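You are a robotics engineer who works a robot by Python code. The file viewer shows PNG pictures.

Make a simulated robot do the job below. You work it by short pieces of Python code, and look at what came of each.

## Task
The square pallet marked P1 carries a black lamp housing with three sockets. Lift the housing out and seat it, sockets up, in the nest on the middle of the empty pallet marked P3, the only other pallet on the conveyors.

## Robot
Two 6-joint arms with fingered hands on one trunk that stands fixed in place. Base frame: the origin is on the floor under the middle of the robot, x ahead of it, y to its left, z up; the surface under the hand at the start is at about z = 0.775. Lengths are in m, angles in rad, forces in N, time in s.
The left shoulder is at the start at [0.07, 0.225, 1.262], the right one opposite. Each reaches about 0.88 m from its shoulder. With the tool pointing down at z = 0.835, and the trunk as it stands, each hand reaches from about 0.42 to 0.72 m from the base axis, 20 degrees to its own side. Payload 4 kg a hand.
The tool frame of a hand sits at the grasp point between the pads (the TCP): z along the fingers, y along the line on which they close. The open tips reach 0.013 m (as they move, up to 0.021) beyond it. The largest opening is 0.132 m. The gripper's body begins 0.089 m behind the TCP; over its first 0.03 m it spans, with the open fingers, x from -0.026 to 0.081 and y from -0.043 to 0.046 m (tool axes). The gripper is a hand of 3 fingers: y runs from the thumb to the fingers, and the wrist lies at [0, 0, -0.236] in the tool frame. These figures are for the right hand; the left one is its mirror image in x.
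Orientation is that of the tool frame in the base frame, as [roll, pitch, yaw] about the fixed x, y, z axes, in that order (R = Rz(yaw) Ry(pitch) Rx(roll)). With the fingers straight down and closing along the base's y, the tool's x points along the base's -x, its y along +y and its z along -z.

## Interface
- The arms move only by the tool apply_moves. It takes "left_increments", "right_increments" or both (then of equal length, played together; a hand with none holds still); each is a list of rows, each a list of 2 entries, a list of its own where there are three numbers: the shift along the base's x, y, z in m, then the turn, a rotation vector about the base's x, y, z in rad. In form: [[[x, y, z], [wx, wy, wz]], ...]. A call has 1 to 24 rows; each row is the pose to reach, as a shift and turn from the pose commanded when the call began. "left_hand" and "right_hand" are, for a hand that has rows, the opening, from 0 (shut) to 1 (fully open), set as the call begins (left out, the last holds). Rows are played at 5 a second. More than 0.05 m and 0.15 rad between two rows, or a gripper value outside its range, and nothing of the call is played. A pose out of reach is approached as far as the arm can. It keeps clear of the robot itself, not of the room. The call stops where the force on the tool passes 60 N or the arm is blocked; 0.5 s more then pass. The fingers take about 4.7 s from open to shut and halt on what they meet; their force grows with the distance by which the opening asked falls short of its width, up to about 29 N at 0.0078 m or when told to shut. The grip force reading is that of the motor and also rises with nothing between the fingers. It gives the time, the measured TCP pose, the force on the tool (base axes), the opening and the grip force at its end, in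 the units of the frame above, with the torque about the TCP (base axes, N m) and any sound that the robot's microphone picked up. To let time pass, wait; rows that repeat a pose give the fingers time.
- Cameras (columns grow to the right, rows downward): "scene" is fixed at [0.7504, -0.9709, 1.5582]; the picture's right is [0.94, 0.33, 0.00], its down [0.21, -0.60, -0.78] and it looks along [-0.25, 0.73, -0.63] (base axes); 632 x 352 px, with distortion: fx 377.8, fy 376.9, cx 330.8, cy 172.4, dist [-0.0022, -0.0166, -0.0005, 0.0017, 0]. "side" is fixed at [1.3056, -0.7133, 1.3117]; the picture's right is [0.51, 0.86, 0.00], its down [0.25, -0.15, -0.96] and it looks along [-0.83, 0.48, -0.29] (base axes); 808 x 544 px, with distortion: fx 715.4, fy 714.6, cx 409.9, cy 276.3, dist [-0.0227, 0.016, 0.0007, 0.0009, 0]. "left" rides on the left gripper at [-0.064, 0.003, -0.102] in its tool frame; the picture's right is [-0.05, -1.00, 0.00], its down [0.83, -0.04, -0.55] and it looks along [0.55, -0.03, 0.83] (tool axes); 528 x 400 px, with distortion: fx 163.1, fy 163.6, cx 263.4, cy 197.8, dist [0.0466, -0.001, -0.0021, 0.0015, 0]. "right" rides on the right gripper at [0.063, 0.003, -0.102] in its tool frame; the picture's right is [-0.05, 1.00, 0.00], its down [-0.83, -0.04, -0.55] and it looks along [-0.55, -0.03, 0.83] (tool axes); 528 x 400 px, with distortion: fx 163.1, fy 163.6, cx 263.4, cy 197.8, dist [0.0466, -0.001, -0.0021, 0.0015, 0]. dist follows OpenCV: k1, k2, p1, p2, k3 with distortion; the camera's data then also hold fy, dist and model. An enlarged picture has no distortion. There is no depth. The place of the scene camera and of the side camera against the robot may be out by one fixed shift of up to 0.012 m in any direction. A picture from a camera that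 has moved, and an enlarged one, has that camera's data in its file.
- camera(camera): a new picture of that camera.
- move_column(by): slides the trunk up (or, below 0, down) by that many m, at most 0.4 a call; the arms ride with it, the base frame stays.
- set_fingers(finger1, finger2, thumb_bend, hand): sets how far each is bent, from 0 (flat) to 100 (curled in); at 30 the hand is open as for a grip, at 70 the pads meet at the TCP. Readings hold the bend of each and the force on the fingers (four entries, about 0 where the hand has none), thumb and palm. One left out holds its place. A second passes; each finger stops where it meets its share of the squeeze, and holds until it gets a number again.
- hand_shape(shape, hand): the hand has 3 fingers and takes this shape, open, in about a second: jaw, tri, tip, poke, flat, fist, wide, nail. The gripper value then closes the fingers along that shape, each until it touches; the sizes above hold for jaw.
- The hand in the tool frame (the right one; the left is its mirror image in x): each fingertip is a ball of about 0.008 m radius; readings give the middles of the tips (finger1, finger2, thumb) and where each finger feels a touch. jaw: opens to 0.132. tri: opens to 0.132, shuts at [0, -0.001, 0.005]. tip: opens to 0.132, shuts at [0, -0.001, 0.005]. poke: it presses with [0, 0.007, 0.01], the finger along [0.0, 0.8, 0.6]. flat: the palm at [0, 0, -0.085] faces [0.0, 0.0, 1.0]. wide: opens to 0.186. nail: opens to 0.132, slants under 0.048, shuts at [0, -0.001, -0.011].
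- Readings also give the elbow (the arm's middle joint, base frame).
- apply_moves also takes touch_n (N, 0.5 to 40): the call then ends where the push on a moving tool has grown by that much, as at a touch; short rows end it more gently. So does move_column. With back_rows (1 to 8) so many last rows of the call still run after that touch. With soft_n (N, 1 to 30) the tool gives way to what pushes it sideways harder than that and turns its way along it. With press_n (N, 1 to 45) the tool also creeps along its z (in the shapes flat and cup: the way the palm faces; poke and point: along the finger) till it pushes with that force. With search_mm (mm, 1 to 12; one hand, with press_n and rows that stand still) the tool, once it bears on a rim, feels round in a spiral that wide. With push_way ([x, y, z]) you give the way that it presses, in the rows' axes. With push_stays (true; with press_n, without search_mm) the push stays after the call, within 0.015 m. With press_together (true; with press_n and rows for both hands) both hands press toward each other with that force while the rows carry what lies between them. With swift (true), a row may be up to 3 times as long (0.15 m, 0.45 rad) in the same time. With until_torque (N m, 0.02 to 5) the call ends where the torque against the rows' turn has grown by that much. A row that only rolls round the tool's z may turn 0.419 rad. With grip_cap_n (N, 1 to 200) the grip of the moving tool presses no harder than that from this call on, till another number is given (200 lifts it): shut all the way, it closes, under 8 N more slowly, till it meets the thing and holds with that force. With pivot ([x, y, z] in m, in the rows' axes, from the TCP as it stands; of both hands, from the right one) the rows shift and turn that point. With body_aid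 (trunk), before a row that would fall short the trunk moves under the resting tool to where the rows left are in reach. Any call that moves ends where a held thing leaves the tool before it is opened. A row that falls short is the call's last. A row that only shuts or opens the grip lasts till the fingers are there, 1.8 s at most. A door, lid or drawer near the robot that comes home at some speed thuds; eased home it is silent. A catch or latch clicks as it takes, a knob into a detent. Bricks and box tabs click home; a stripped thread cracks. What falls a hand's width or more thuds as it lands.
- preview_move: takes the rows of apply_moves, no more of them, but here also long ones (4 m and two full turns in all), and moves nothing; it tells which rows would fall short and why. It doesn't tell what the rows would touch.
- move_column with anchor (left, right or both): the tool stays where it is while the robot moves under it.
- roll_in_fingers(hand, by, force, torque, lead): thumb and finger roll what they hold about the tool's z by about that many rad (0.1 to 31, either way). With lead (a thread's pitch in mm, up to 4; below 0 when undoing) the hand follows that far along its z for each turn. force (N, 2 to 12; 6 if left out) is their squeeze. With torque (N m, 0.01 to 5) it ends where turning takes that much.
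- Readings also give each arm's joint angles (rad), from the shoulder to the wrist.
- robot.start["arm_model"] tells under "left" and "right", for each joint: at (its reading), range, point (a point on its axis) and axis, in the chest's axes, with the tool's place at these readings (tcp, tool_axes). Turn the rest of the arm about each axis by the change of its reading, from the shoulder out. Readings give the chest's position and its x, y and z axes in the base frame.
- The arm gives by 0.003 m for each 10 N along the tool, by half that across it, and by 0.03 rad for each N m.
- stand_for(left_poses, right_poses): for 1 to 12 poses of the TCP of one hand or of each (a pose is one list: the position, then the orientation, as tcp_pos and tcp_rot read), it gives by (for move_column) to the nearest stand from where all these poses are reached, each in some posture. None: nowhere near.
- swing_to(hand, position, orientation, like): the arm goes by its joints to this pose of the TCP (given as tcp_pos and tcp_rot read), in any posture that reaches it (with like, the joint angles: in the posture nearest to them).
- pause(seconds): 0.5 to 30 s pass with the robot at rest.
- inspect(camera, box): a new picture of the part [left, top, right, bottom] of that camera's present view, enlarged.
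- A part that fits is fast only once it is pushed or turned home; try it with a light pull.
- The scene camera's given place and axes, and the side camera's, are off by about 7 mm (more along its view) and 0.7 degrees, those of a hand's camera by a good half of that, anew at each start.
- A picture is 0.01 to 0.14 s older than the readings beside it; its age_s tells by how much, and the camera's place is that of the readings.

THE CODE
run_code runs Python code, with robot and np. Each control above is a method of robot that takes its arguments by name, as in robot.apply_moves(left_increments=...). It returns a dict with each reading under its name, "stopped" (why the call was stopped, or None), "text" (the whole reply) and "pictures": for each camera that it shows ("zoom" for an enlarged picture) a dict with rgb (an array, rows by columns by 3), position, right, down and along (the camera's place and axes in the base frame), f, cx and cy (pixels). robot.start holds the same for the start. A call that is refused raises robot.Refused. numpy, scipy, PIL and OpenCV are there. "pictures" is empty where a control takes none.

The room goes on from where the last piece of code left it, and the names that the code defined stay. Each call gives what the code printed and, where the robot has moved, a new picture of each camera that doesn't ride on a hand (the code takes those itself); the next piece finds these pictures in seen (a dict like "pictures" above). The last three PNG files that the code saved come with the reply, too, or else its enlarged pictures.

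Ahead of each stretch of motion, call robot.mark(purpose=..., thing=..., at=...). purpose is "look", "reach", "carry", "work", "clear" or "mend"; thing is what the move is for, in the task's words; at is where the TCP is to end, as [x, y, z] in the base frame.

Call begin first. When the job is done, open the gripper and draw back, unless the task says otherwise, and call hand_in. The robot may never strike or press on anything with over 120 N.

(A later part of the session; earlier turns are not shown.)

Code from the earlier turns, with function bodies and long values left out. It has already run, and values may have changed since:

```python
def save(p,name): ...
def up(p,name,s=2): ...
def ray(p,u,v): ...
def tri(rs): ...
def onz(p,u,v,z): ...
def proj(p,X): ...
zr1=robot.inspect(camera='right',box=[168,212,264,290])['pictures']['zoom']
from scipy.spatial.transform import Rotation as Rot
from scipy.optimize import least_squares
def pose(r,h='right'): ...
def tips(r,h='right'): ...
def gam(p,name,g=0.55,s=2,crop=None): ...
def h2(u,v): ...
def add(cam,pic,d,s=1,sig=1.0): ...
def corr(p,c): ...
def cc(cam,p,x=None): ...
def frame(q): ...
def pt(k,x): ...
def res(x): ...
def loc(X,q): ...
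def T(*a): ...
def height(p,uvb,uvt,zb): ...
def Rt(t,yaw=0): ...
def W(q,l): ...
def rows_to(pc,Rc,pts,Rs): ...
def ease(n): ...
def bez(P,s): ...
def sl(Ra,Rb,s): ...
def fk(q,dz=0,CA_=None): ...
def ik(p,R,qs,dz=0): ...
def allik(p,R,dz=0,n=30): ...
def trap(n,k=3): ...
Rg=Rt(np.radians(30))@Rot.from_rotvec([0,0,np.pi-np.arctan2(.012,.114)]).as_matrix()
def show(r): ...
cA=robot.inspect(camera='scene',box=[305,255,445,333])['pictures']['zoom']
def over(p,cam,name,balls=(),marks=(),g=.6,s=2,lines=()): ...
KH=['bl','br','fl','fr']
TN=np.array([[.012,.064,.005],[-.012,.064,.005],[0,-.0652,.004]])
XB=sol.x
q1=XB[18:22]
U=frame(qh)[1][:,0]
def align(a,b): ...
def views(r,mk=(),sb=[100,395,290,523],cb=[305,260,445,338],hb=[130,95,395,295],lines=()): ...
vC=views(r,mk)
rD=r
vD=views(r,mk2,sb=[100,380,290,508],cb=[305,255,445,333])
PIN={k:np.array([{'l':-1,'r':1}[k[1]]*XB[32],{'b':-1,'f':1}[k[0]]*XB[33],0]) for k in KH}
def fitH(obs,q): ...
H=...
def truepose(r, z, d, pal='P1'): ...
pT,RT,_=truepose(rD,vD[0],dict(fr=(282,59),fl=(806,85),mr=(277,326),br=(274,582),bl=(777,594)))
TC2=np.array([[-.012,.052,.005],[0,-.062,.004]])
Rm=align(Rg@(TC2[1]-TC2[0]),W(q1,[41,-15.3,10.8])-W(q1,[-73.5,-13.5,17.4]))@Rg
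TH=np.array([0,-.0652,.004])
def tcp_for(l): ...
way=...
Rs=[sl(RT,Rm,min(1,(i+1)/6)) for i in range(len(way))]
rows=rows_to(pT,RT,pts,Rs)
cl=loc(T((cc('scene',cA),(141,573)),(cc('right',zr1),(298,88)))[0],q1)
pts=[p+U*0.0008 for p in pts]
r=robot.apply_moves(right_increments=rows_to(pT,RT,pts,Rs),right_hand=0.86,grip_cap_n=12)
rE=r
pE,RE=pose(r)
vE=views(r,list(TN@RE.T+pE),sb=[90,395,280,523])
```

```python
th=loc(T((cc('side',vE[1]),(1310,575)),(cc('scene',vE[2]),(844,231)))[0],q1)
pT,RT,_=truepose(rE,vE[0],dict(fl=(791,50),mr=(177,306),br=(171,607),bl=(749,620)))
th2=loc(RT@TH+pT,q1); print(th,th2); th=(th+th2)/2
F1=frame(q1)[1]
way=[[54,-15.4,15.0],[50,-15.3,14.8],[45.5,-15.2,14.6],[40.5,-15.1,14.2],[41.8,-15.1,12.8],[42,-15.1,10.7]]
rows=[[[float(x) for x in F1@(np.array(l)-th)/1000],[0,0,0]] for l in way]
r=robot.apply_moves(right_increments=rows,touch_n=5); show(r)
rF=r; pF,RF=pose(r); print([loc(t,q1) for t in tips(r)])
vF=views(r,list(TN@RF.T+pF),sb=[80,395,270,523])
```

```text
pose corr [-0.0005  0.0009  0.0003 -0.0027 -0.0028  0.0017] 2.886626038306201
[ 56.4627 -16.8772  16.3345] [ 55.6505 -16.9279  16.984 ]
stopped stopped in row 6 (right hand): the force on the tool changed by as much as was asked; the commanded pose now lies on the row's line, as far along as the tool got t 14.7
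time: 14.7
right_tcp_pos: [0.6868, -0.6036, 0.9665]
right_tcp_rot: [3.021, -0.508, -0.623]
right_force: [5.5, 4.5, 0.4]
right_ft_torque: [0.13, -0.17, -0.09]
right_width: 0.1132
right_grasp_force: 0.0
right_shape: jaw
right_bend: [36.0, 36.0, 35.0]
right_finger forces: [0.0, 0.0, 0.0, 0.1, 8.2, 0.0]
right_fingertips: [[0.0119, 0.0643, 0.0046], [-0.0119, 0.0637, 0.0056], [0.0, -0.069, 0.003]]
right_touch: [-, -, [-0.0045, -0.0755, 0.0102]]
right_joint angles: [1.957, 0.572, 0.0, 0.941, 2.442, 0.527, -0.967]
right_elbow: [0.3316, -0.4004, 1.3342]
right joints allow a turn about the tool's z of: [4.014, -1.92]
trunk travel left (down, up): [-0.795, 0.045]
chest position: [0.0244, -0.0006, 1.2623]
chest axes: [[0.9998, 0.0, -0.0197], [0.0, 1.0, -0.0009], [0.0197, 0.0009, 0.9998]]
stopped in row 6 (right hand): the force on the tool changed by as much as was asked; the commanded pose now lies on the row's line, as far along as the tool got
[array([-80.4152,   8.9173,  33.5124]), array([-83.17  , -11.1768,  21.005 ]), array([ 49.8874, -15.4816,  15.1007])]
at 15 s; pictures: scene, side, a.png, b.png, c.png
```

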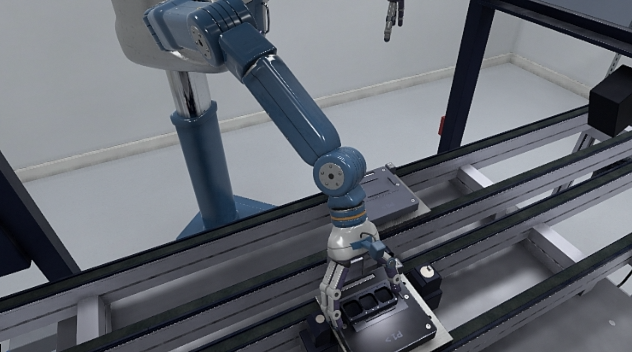

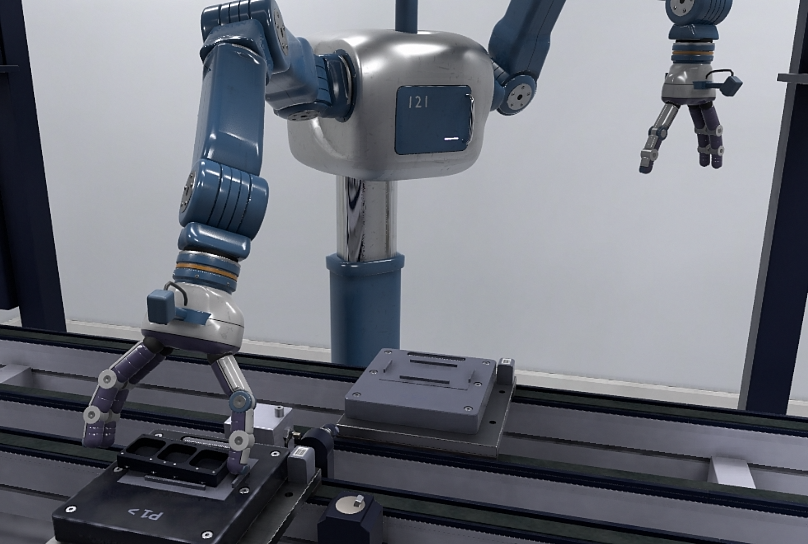

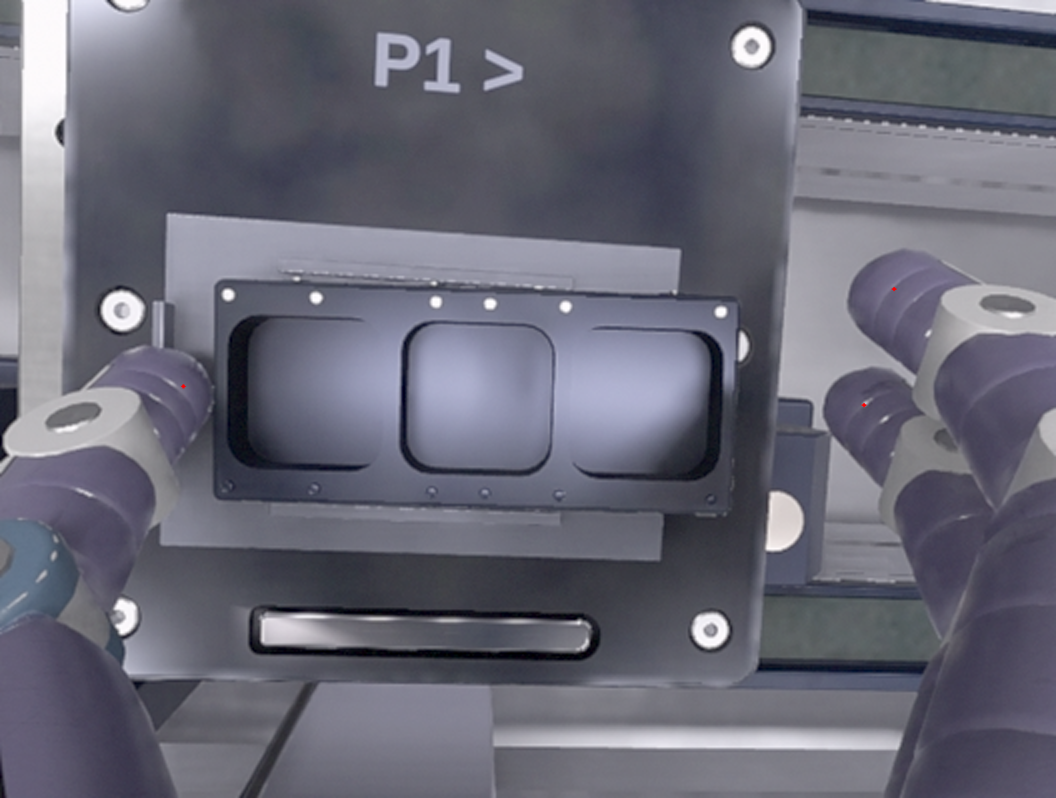

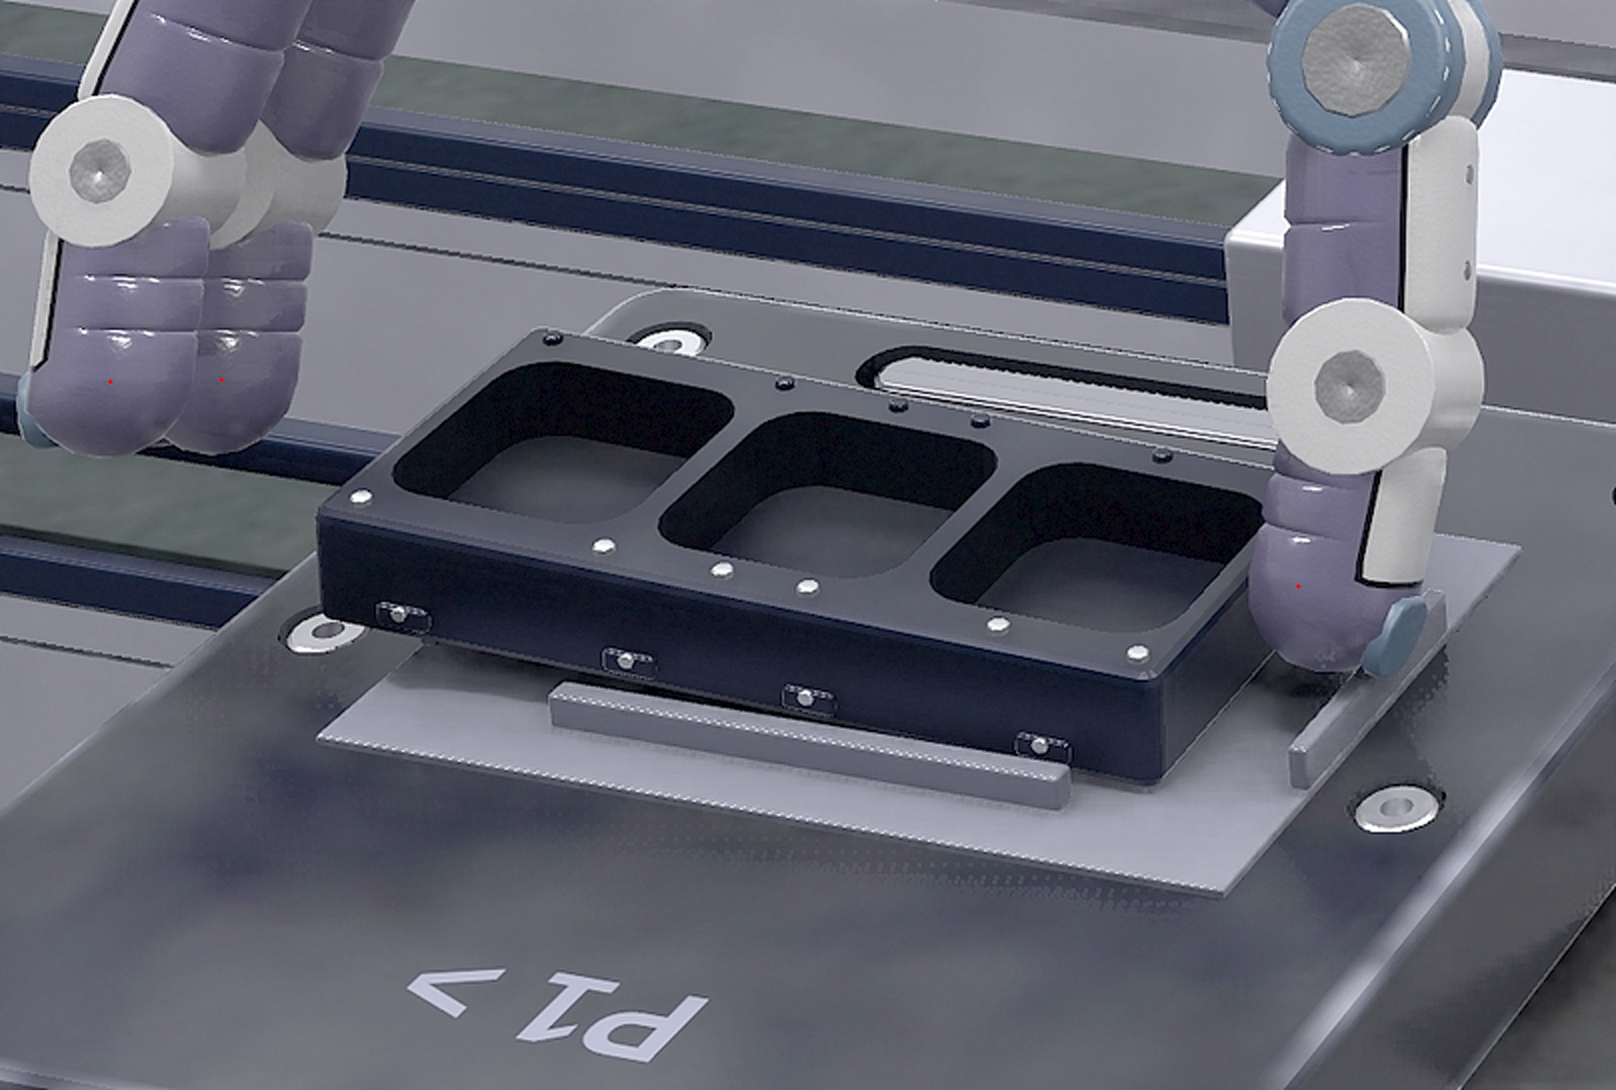

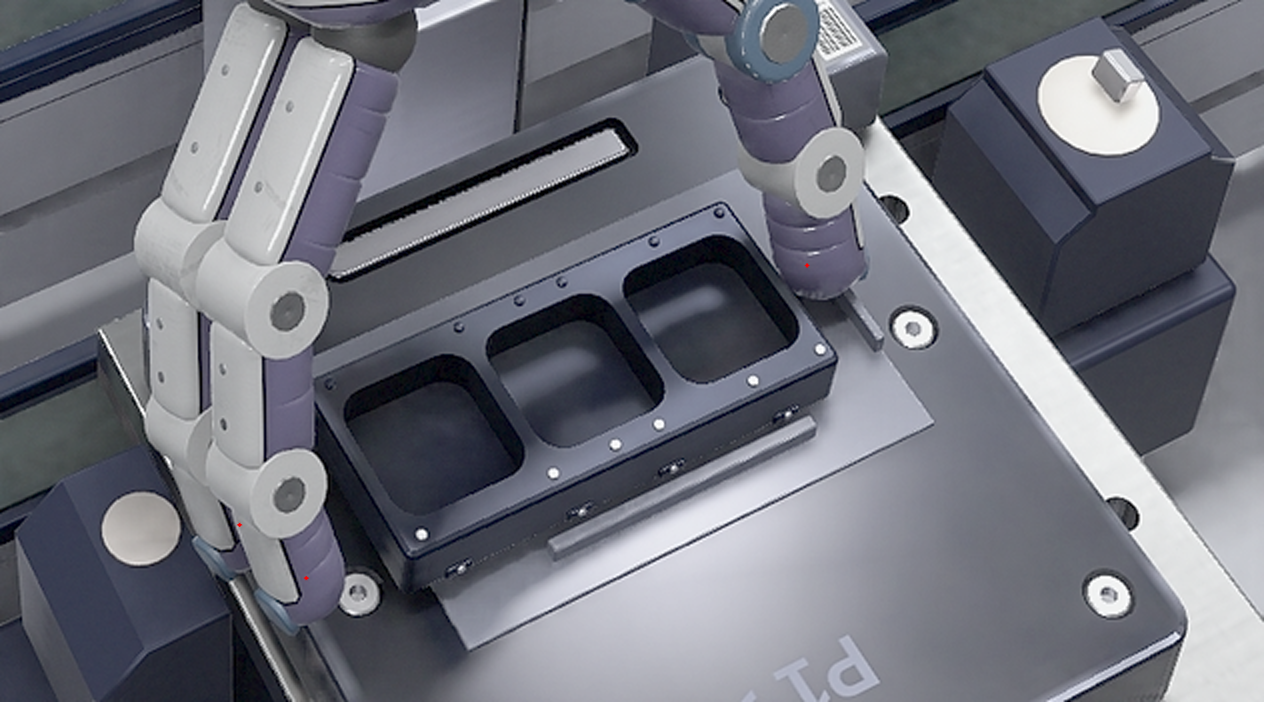

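```python
def L(l): return [[float(x) for x in F1@np.array(l)/1000],[0,0,0]]
r=robot.apply_moves(right_increments=[L([4.5,0,.8]),L([8,0,1.8]),L([8.3,0,4.0])]); show(r)
rF=r; pF,RF=pose(r); print([loc(t,q1) for t in tips(r)])
vF=views(r,list(TN@RF.T+pF),sb=[80,395,270,523])
```

```text
stopped None t 15.8
time: 15.8
right_tcp_pos: [0.6915, -0.5991, 0.9676]
right_tcp_rot: [3.013, -0.504, -0.617]
right_force: [2.6, 3.8, -1.0]
right_ft_torque: [0.02, 0.0, 0.06]
right_width: 0.1116
right_grasp_force: 0.1
right_shape: jaw
right_bend: [36.0, 36.0, 36.0]
right_finger forces: [0.1, 0.0, 0.1, 0.0, 4.6, 0.0]
right_fingertips: [[0.0119, 0.0643, 0.0046], [-0.0119, 0.0637, 0.0056], [-0.0002, -0.0624, 0.0048]]
right_touch: [-, -, [-0.0043, -0.0687, 0.0143]]
right_joint angles: [1.951, 0.557, 0.0, 0.923, 2.459, 0.548, -0.977]
right_elbow: [0.3366, -0.3955, 1.3372]
right joints allow a turn about the tool's z of: [4.014, -1.92]
trunk travel left (down, up): [-0.795, 0.045]
chest position: [0.0245, -0.0011, 1.2623]
chest axes: [[0.9998, 0.0, -0.0198], [0.0, 1.0, -0.0005], [0.0198, 0.0005, 0.9998]]
[array([-73.8036,   9.2328,  35.0279]), array([-76.6953, -10.8904,  22.5983]), array([ 49.6667, -14.1035,  14.7832])]
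at 16 s; pictures: scene, side, a.png, b.png, c.png
```

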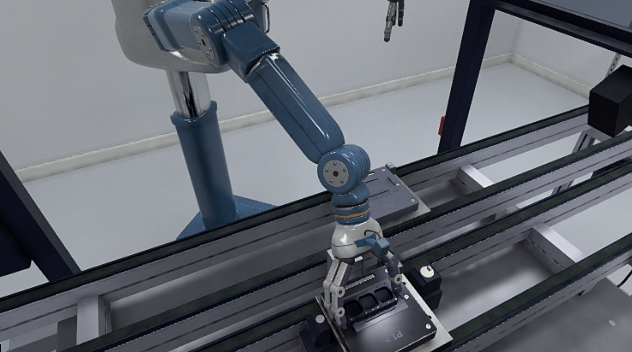

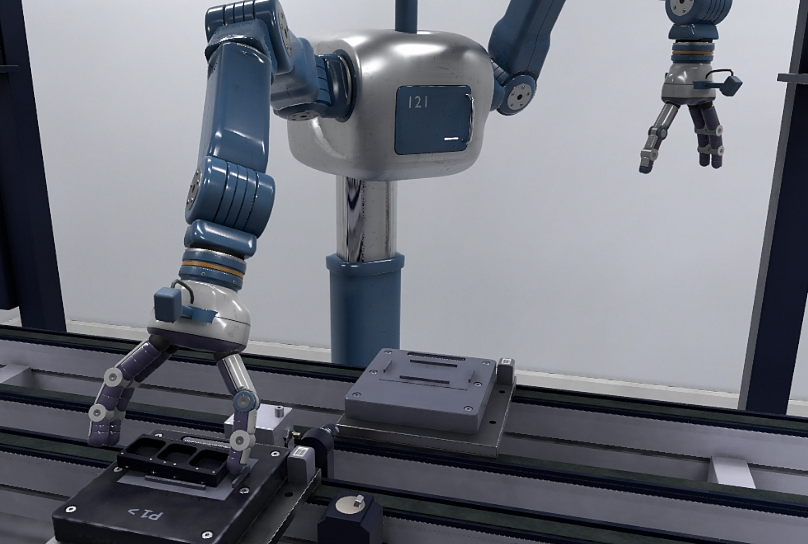

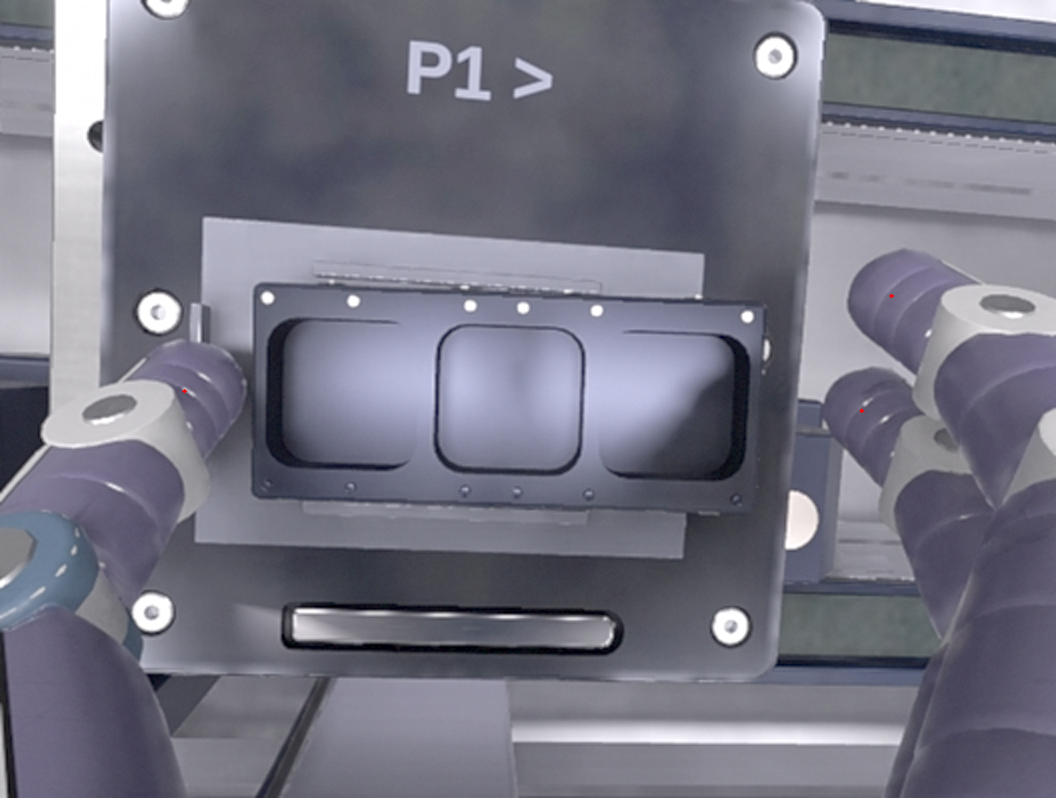

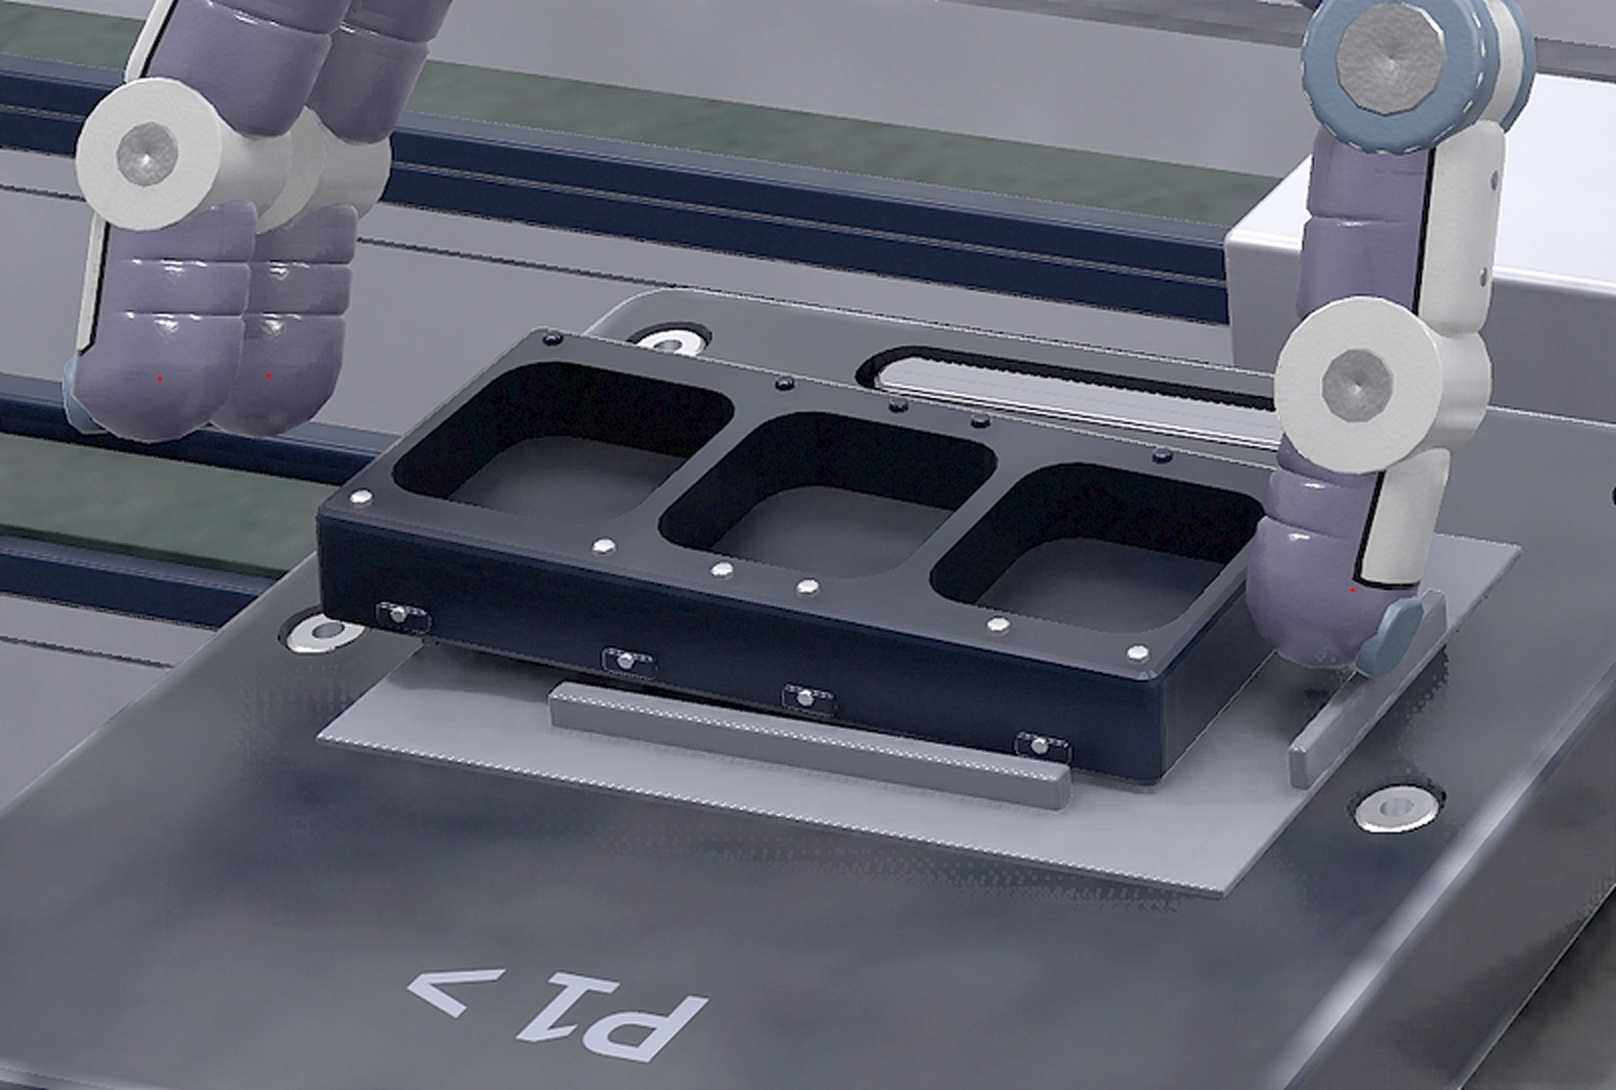

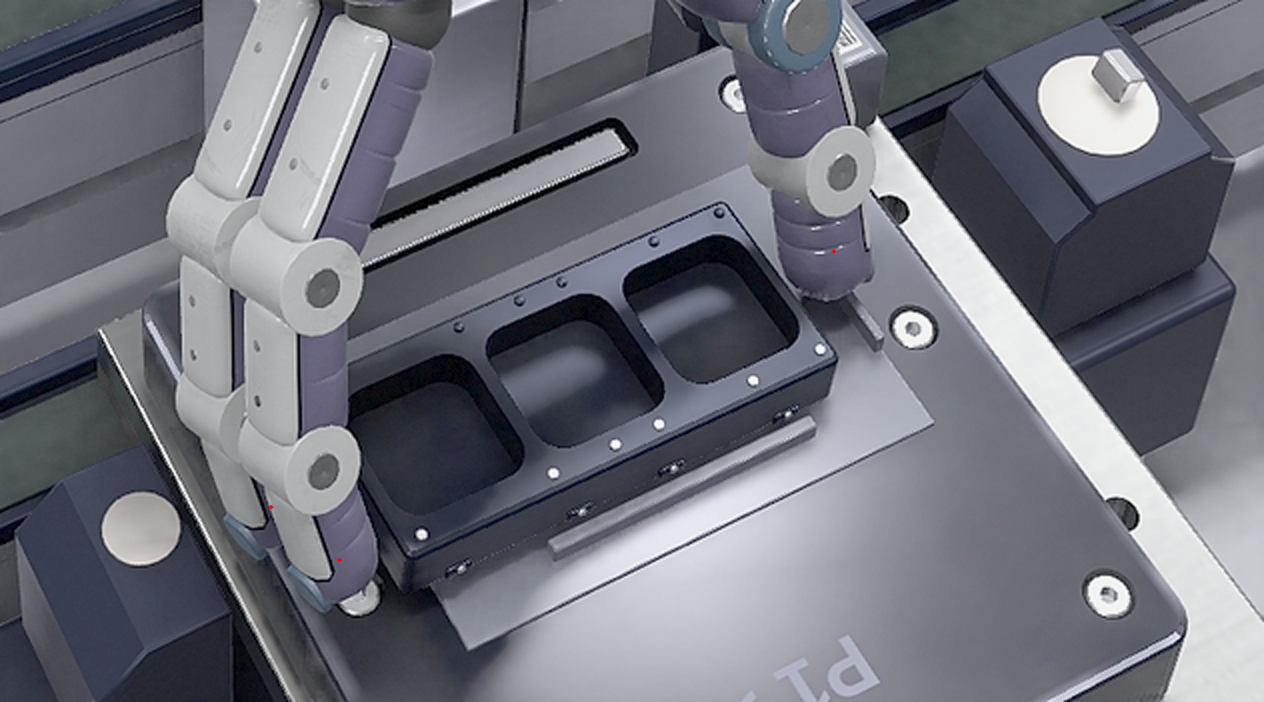

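```python
r=robot.apply_moves(right_increments=[L([1,0,.2]),L([1,0,1.0]),L([.5,0,2.4])],right_hand=0.94); show(r)
rF=r; pF,RF=pose(r); print([loc(t,q1) for t in tips(r)])
vF=views(r,list(tips(r)),sb=[80,395,270,523])
```

```text
stopped None t 16.7
time: 16.7
right_tcp_pos: [0.6903, -0.599, 0.9698]
right_tcp_rot: [3.01, -0.507, -0.619]
right_force: [-0.9, -0.2, -0.3]
right_ft_torque: [0.0, 0.01, -0.03]
right_width: 0.1235
right_grasp_force: 0.1
right_shape: jaw
right_bend: [32.0, 32.0, 33.0]
right_finger forces: [0.0, 0.0, 0.1, 0.0, 0.0, 0.0]
right_fingertips: [[0.0119, 0.07, 0.0049], [-0.012, 0.0694, 0.0054], [-0.0008, -0.0703, 0.0057]]
right_joint angles: [1.953, 0.555, 0.0, 0.92, 2.456, 0.553, -0.974]
right_elbow: [0.3364, -0.3963, 1.3388]
right joints allow a turn about the tool's z of: [4.014, -1.92]
trunk travel left (down, up): [-0.795, 0.045]
chest position: [0.0236, 0.0002, 1.2612]
chest axes: [[0.9998, 0.0, -0.0194], [0.0, 1.0, -0.0002], [0.0194, 0.0002, 0.9998]]
[array([-80.2752,   8.7778,  37.8164]), array([-83.1123, -11.6475,  25.7094]), array([ 56.5593, -15.6248,  14.8631])]
at 17 s; pictures: scene, side, a.png, b.png, c.png
```

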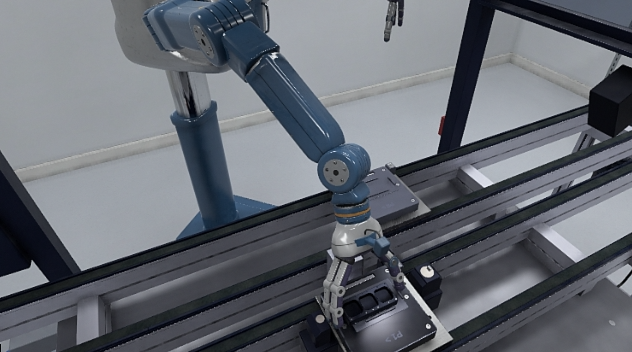

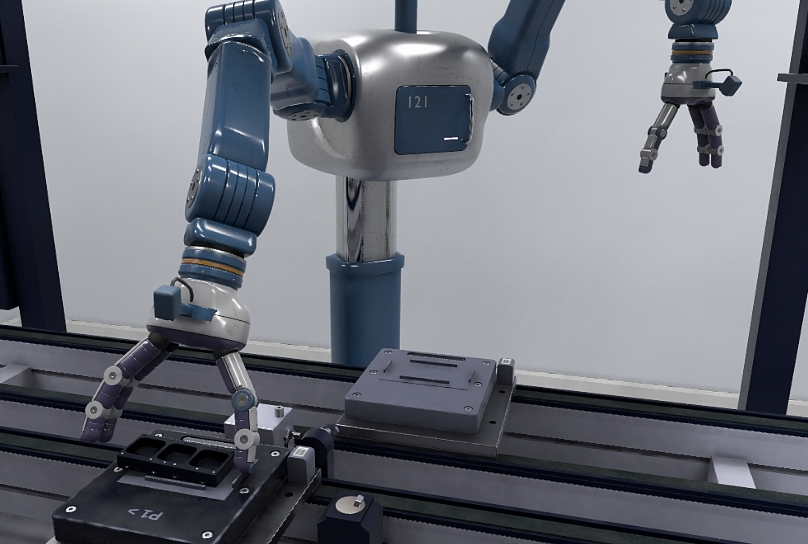

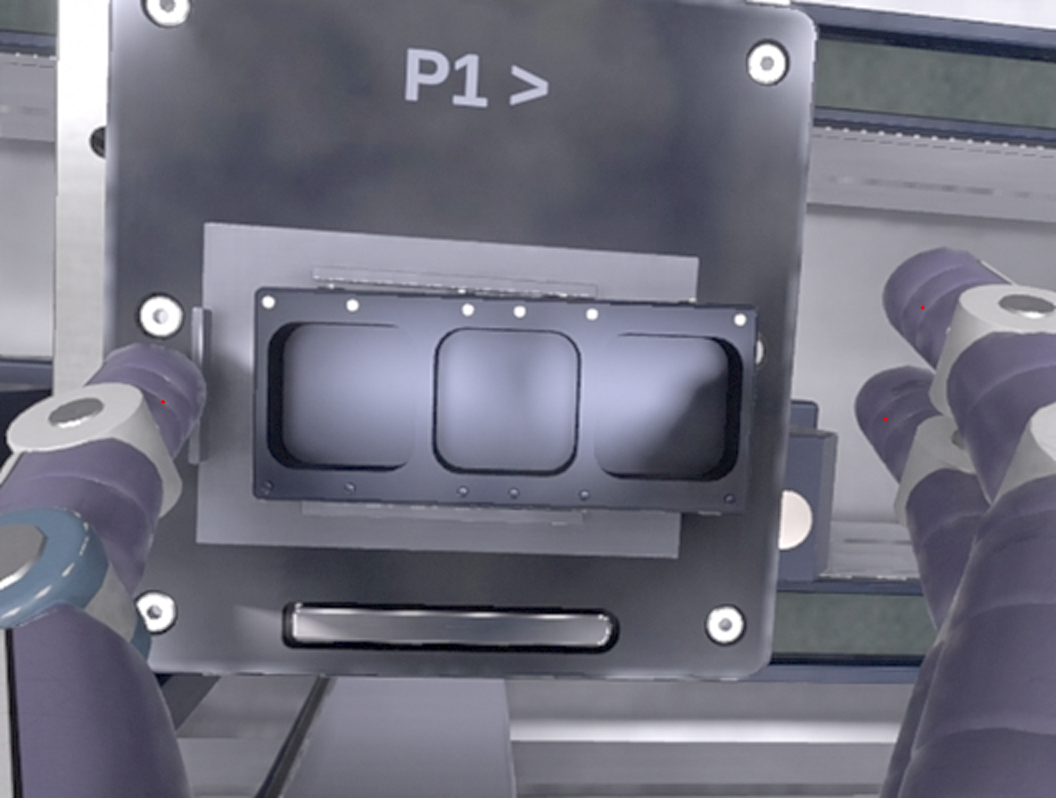

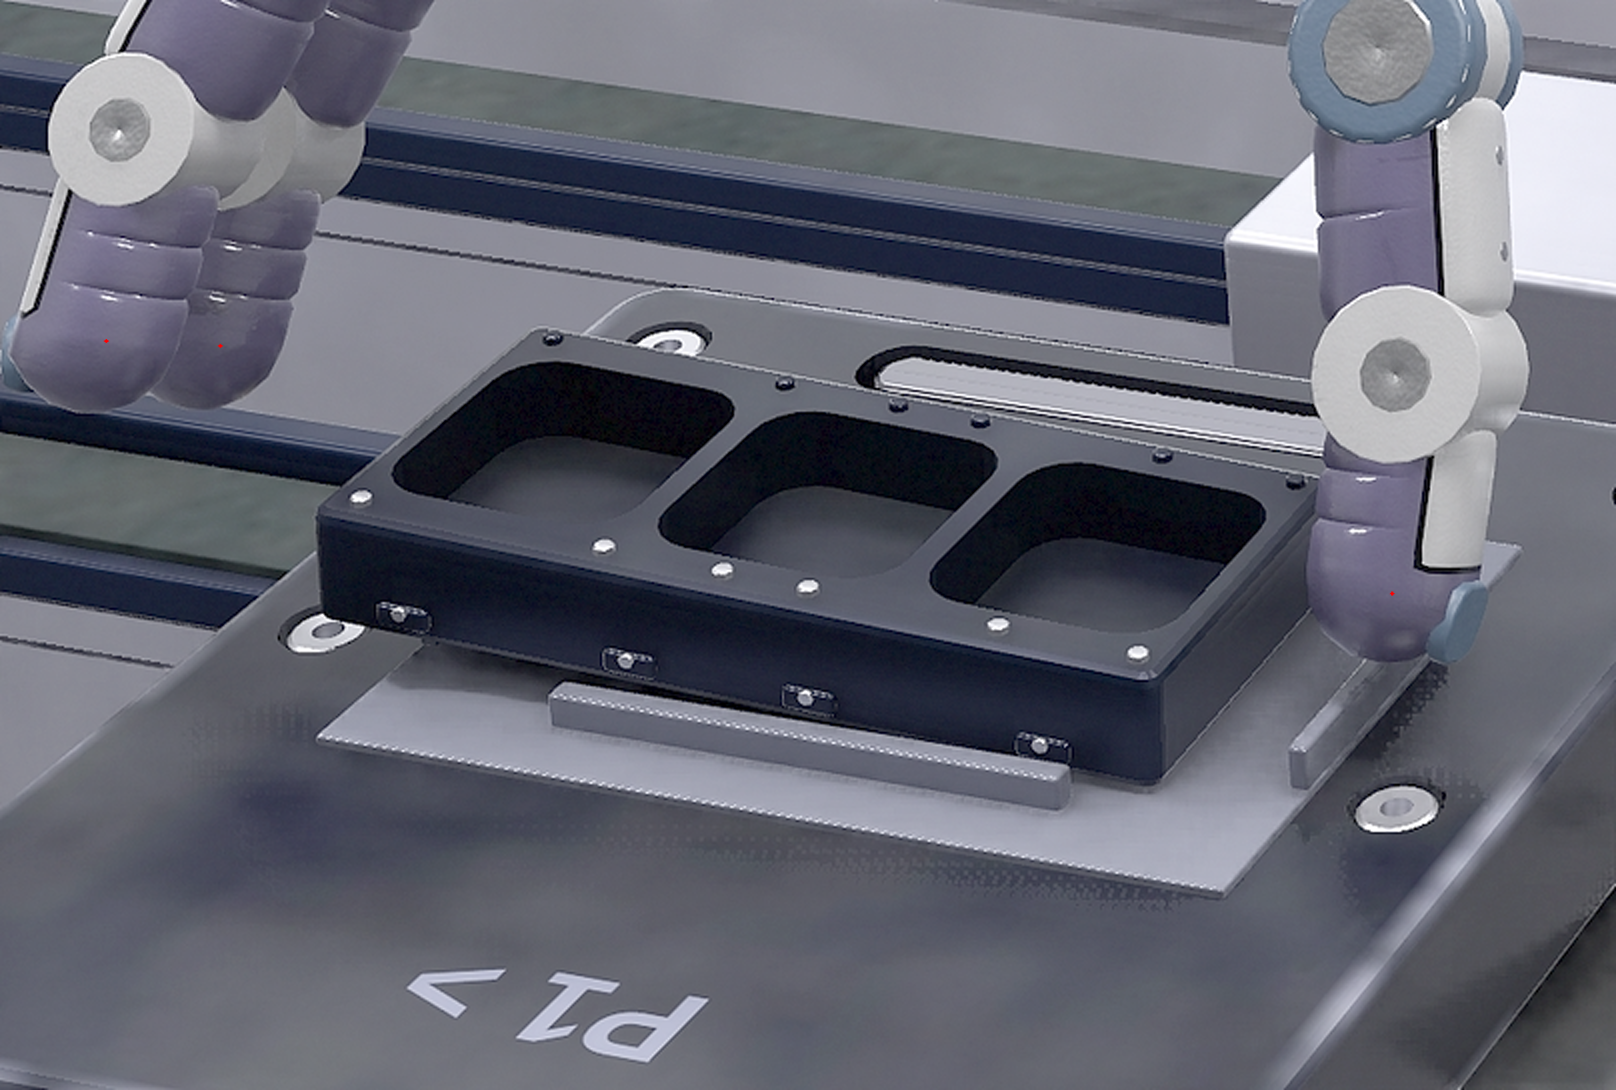

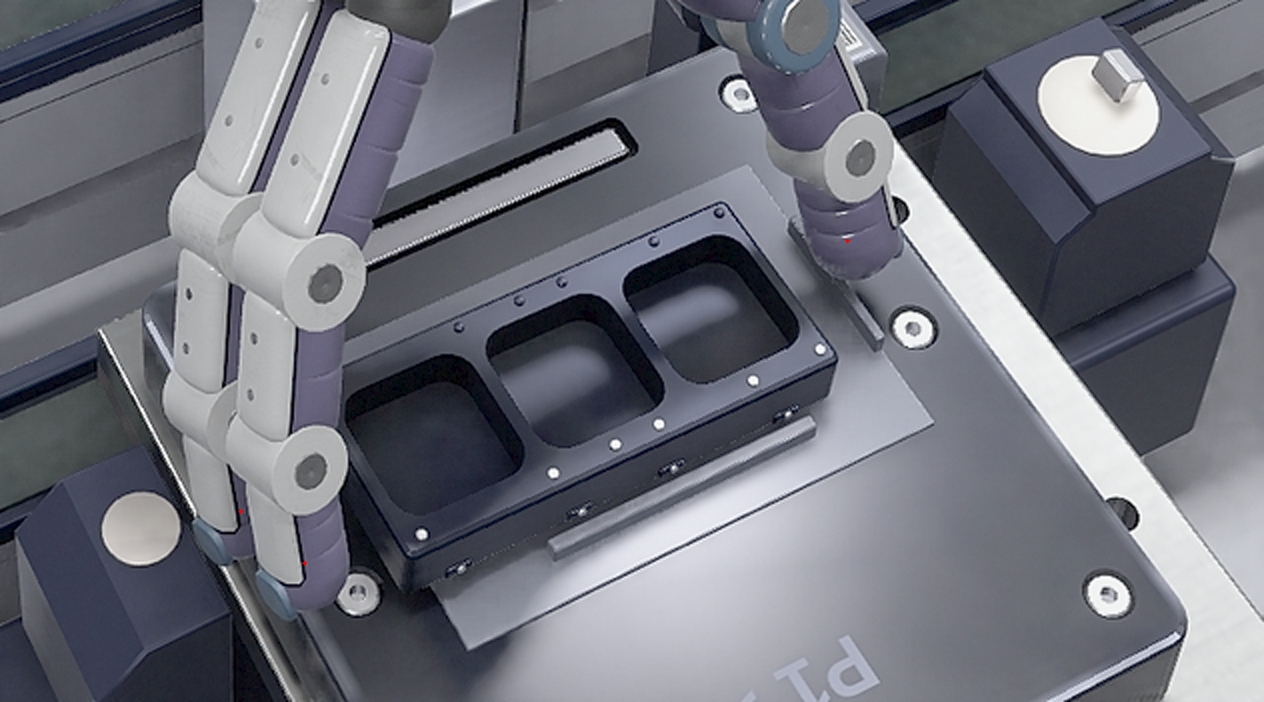

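```python
sF,cF=cc('side',vF[1]),cc('scene',vF[2])
print('now',loc(T((sF,(1389,579)),(cF,(852,236)))[0],q1),'hooked',loc(T((sF,(1329,590)),(cF,(818,258)))[0],q1),loc(T((sF,(1327,586)),(cF,(826,257)))[0],q1))
pT,RT,_=truepose(rF,vF[0],dict(fl=(767,63),mr=(161,316),br=(154,611),bl=(725,624)))
TH=np.array([0,-.0706,.004]); F2=np.array([-.012,.0696,.005])
print(loc(RT@TH+pT,q1),loc(RT@F2+pT,q1),loc(RT@[-.012,.044,.005]+pT,q1))
H=fitH([(sF,dict(fl=(361,496),fr=(1138,653),bl=(551,338),br=(1295,481))),(cF,dict(fl=(421,534),fr=(820,349),bl=(330,384),br=(719,213)))],q1)
for l in ([49.15,0,0],[-49.15,0,0],[57.85,0,-3.3],[-57.15,0,-4],[49.15,0,-13.5]): print(l,H(l))
```

```text
now [ 56.8951 -14.7965  17.141 ] hooked [ 49.3336 -15.231   14.1901] [ 50.0775 -13.77    15.7734]
pose corr [-0.0006  0.001  -0.0004  0.0001 -0.0015  0.0028] 2.499262528516433
[ 57.3384 -17.1543  16.3215] [-83.0059 -12.7862  25.5646] [-57.7048 -15.381   22.6526]
housing pins centre [ -8.6518 -13.589   18.3219] rot deg [ 0.404   3.3032 -1.2893] rms 0.15274463628944054
[49.15, 0, 0] [ 39.8029 -14.8155  14.6684]
[-49.15, 0, 0] [-58.3089 -12.6249  20.3398]
[57.85, 0, -3.3] [ 48.2964 -14.984   10.872 ]
[-57.15, 0, -4] [-66.5237 -12.4159  16.8081]
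[49.15, 0, -13.5] [ 39.0262 -14.7116   1.1912]
at 17 s; pictures: none, as the robot has not moved
```

```python
th=np.array([57.1,-16.2,16.5])
way=[[54,-15.4,17.3],[49.5,-15,17.3],[45,-15,17.0],[41,-15,16.2],[39.8,-15,15.4],[41.6,-15,13.6],[41.8,-15,11.0]]
r=robot.apply_moves(right_increments=[L(np.array(l)-th) for l in way],touch_n=3.5); show(r)
rG=r; pG,RG=pose(r); print([loc(t,q1) for t in tips(r)])
vG=views(r,list(tips(r)),sb=[70,395,260,523],cb=[295,263,435,341])
```

```text
stopped None t 18.4
time: 18.4
right_tcp_pos: [0.6816, -0.6116, 0.9653]
right_tcp_rot: [3.011, -0.507, -0.62]
right_force: [0.3, 0.5, 0.0]
right_ft_torque: [0.0, -0.04, 0.03]
right_width: 0.1241
right_grasp_force: 0.0
right_shape: jaw
right_bend: [32.0, 32.0, 32.0]
right_finger forces: [0.1, 0.1, 0.1, 0.1, 0.1, 0.0]
right_fingertips: [[0.0119, 0.07, 0.0049], [-0.012, 0.0694, 0.0054], [0.0001, -0.0709, 0.0045]]
right_joint angles: [1.96, 0.586, 0.0, 0.942, 2.431, 0.531, -0.977]
right_elbow: [0.3304, -0.4027, 1.3373]
right joints allow a turn about the tool's z of: [4.014, -1.92]
trunk travel left (down, up): [-0.795, 0.045]
chest position: [0.0235, -0.0001, 1.2612]
chest axes: [[0.9998, 0.0, -0.0193], [0.0, 1.0, 0.0001], [0.0193, -0.0001, 0.9998]]
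[array([-95.3623,  11.4612,  33.2552]), array([-98.1785,  -8.9673,  21.1487]), array([ 42.2857, -12.7522,  11.8322])]
at 18 s; pictures: scene, side, a.png, b.png, c.png
```

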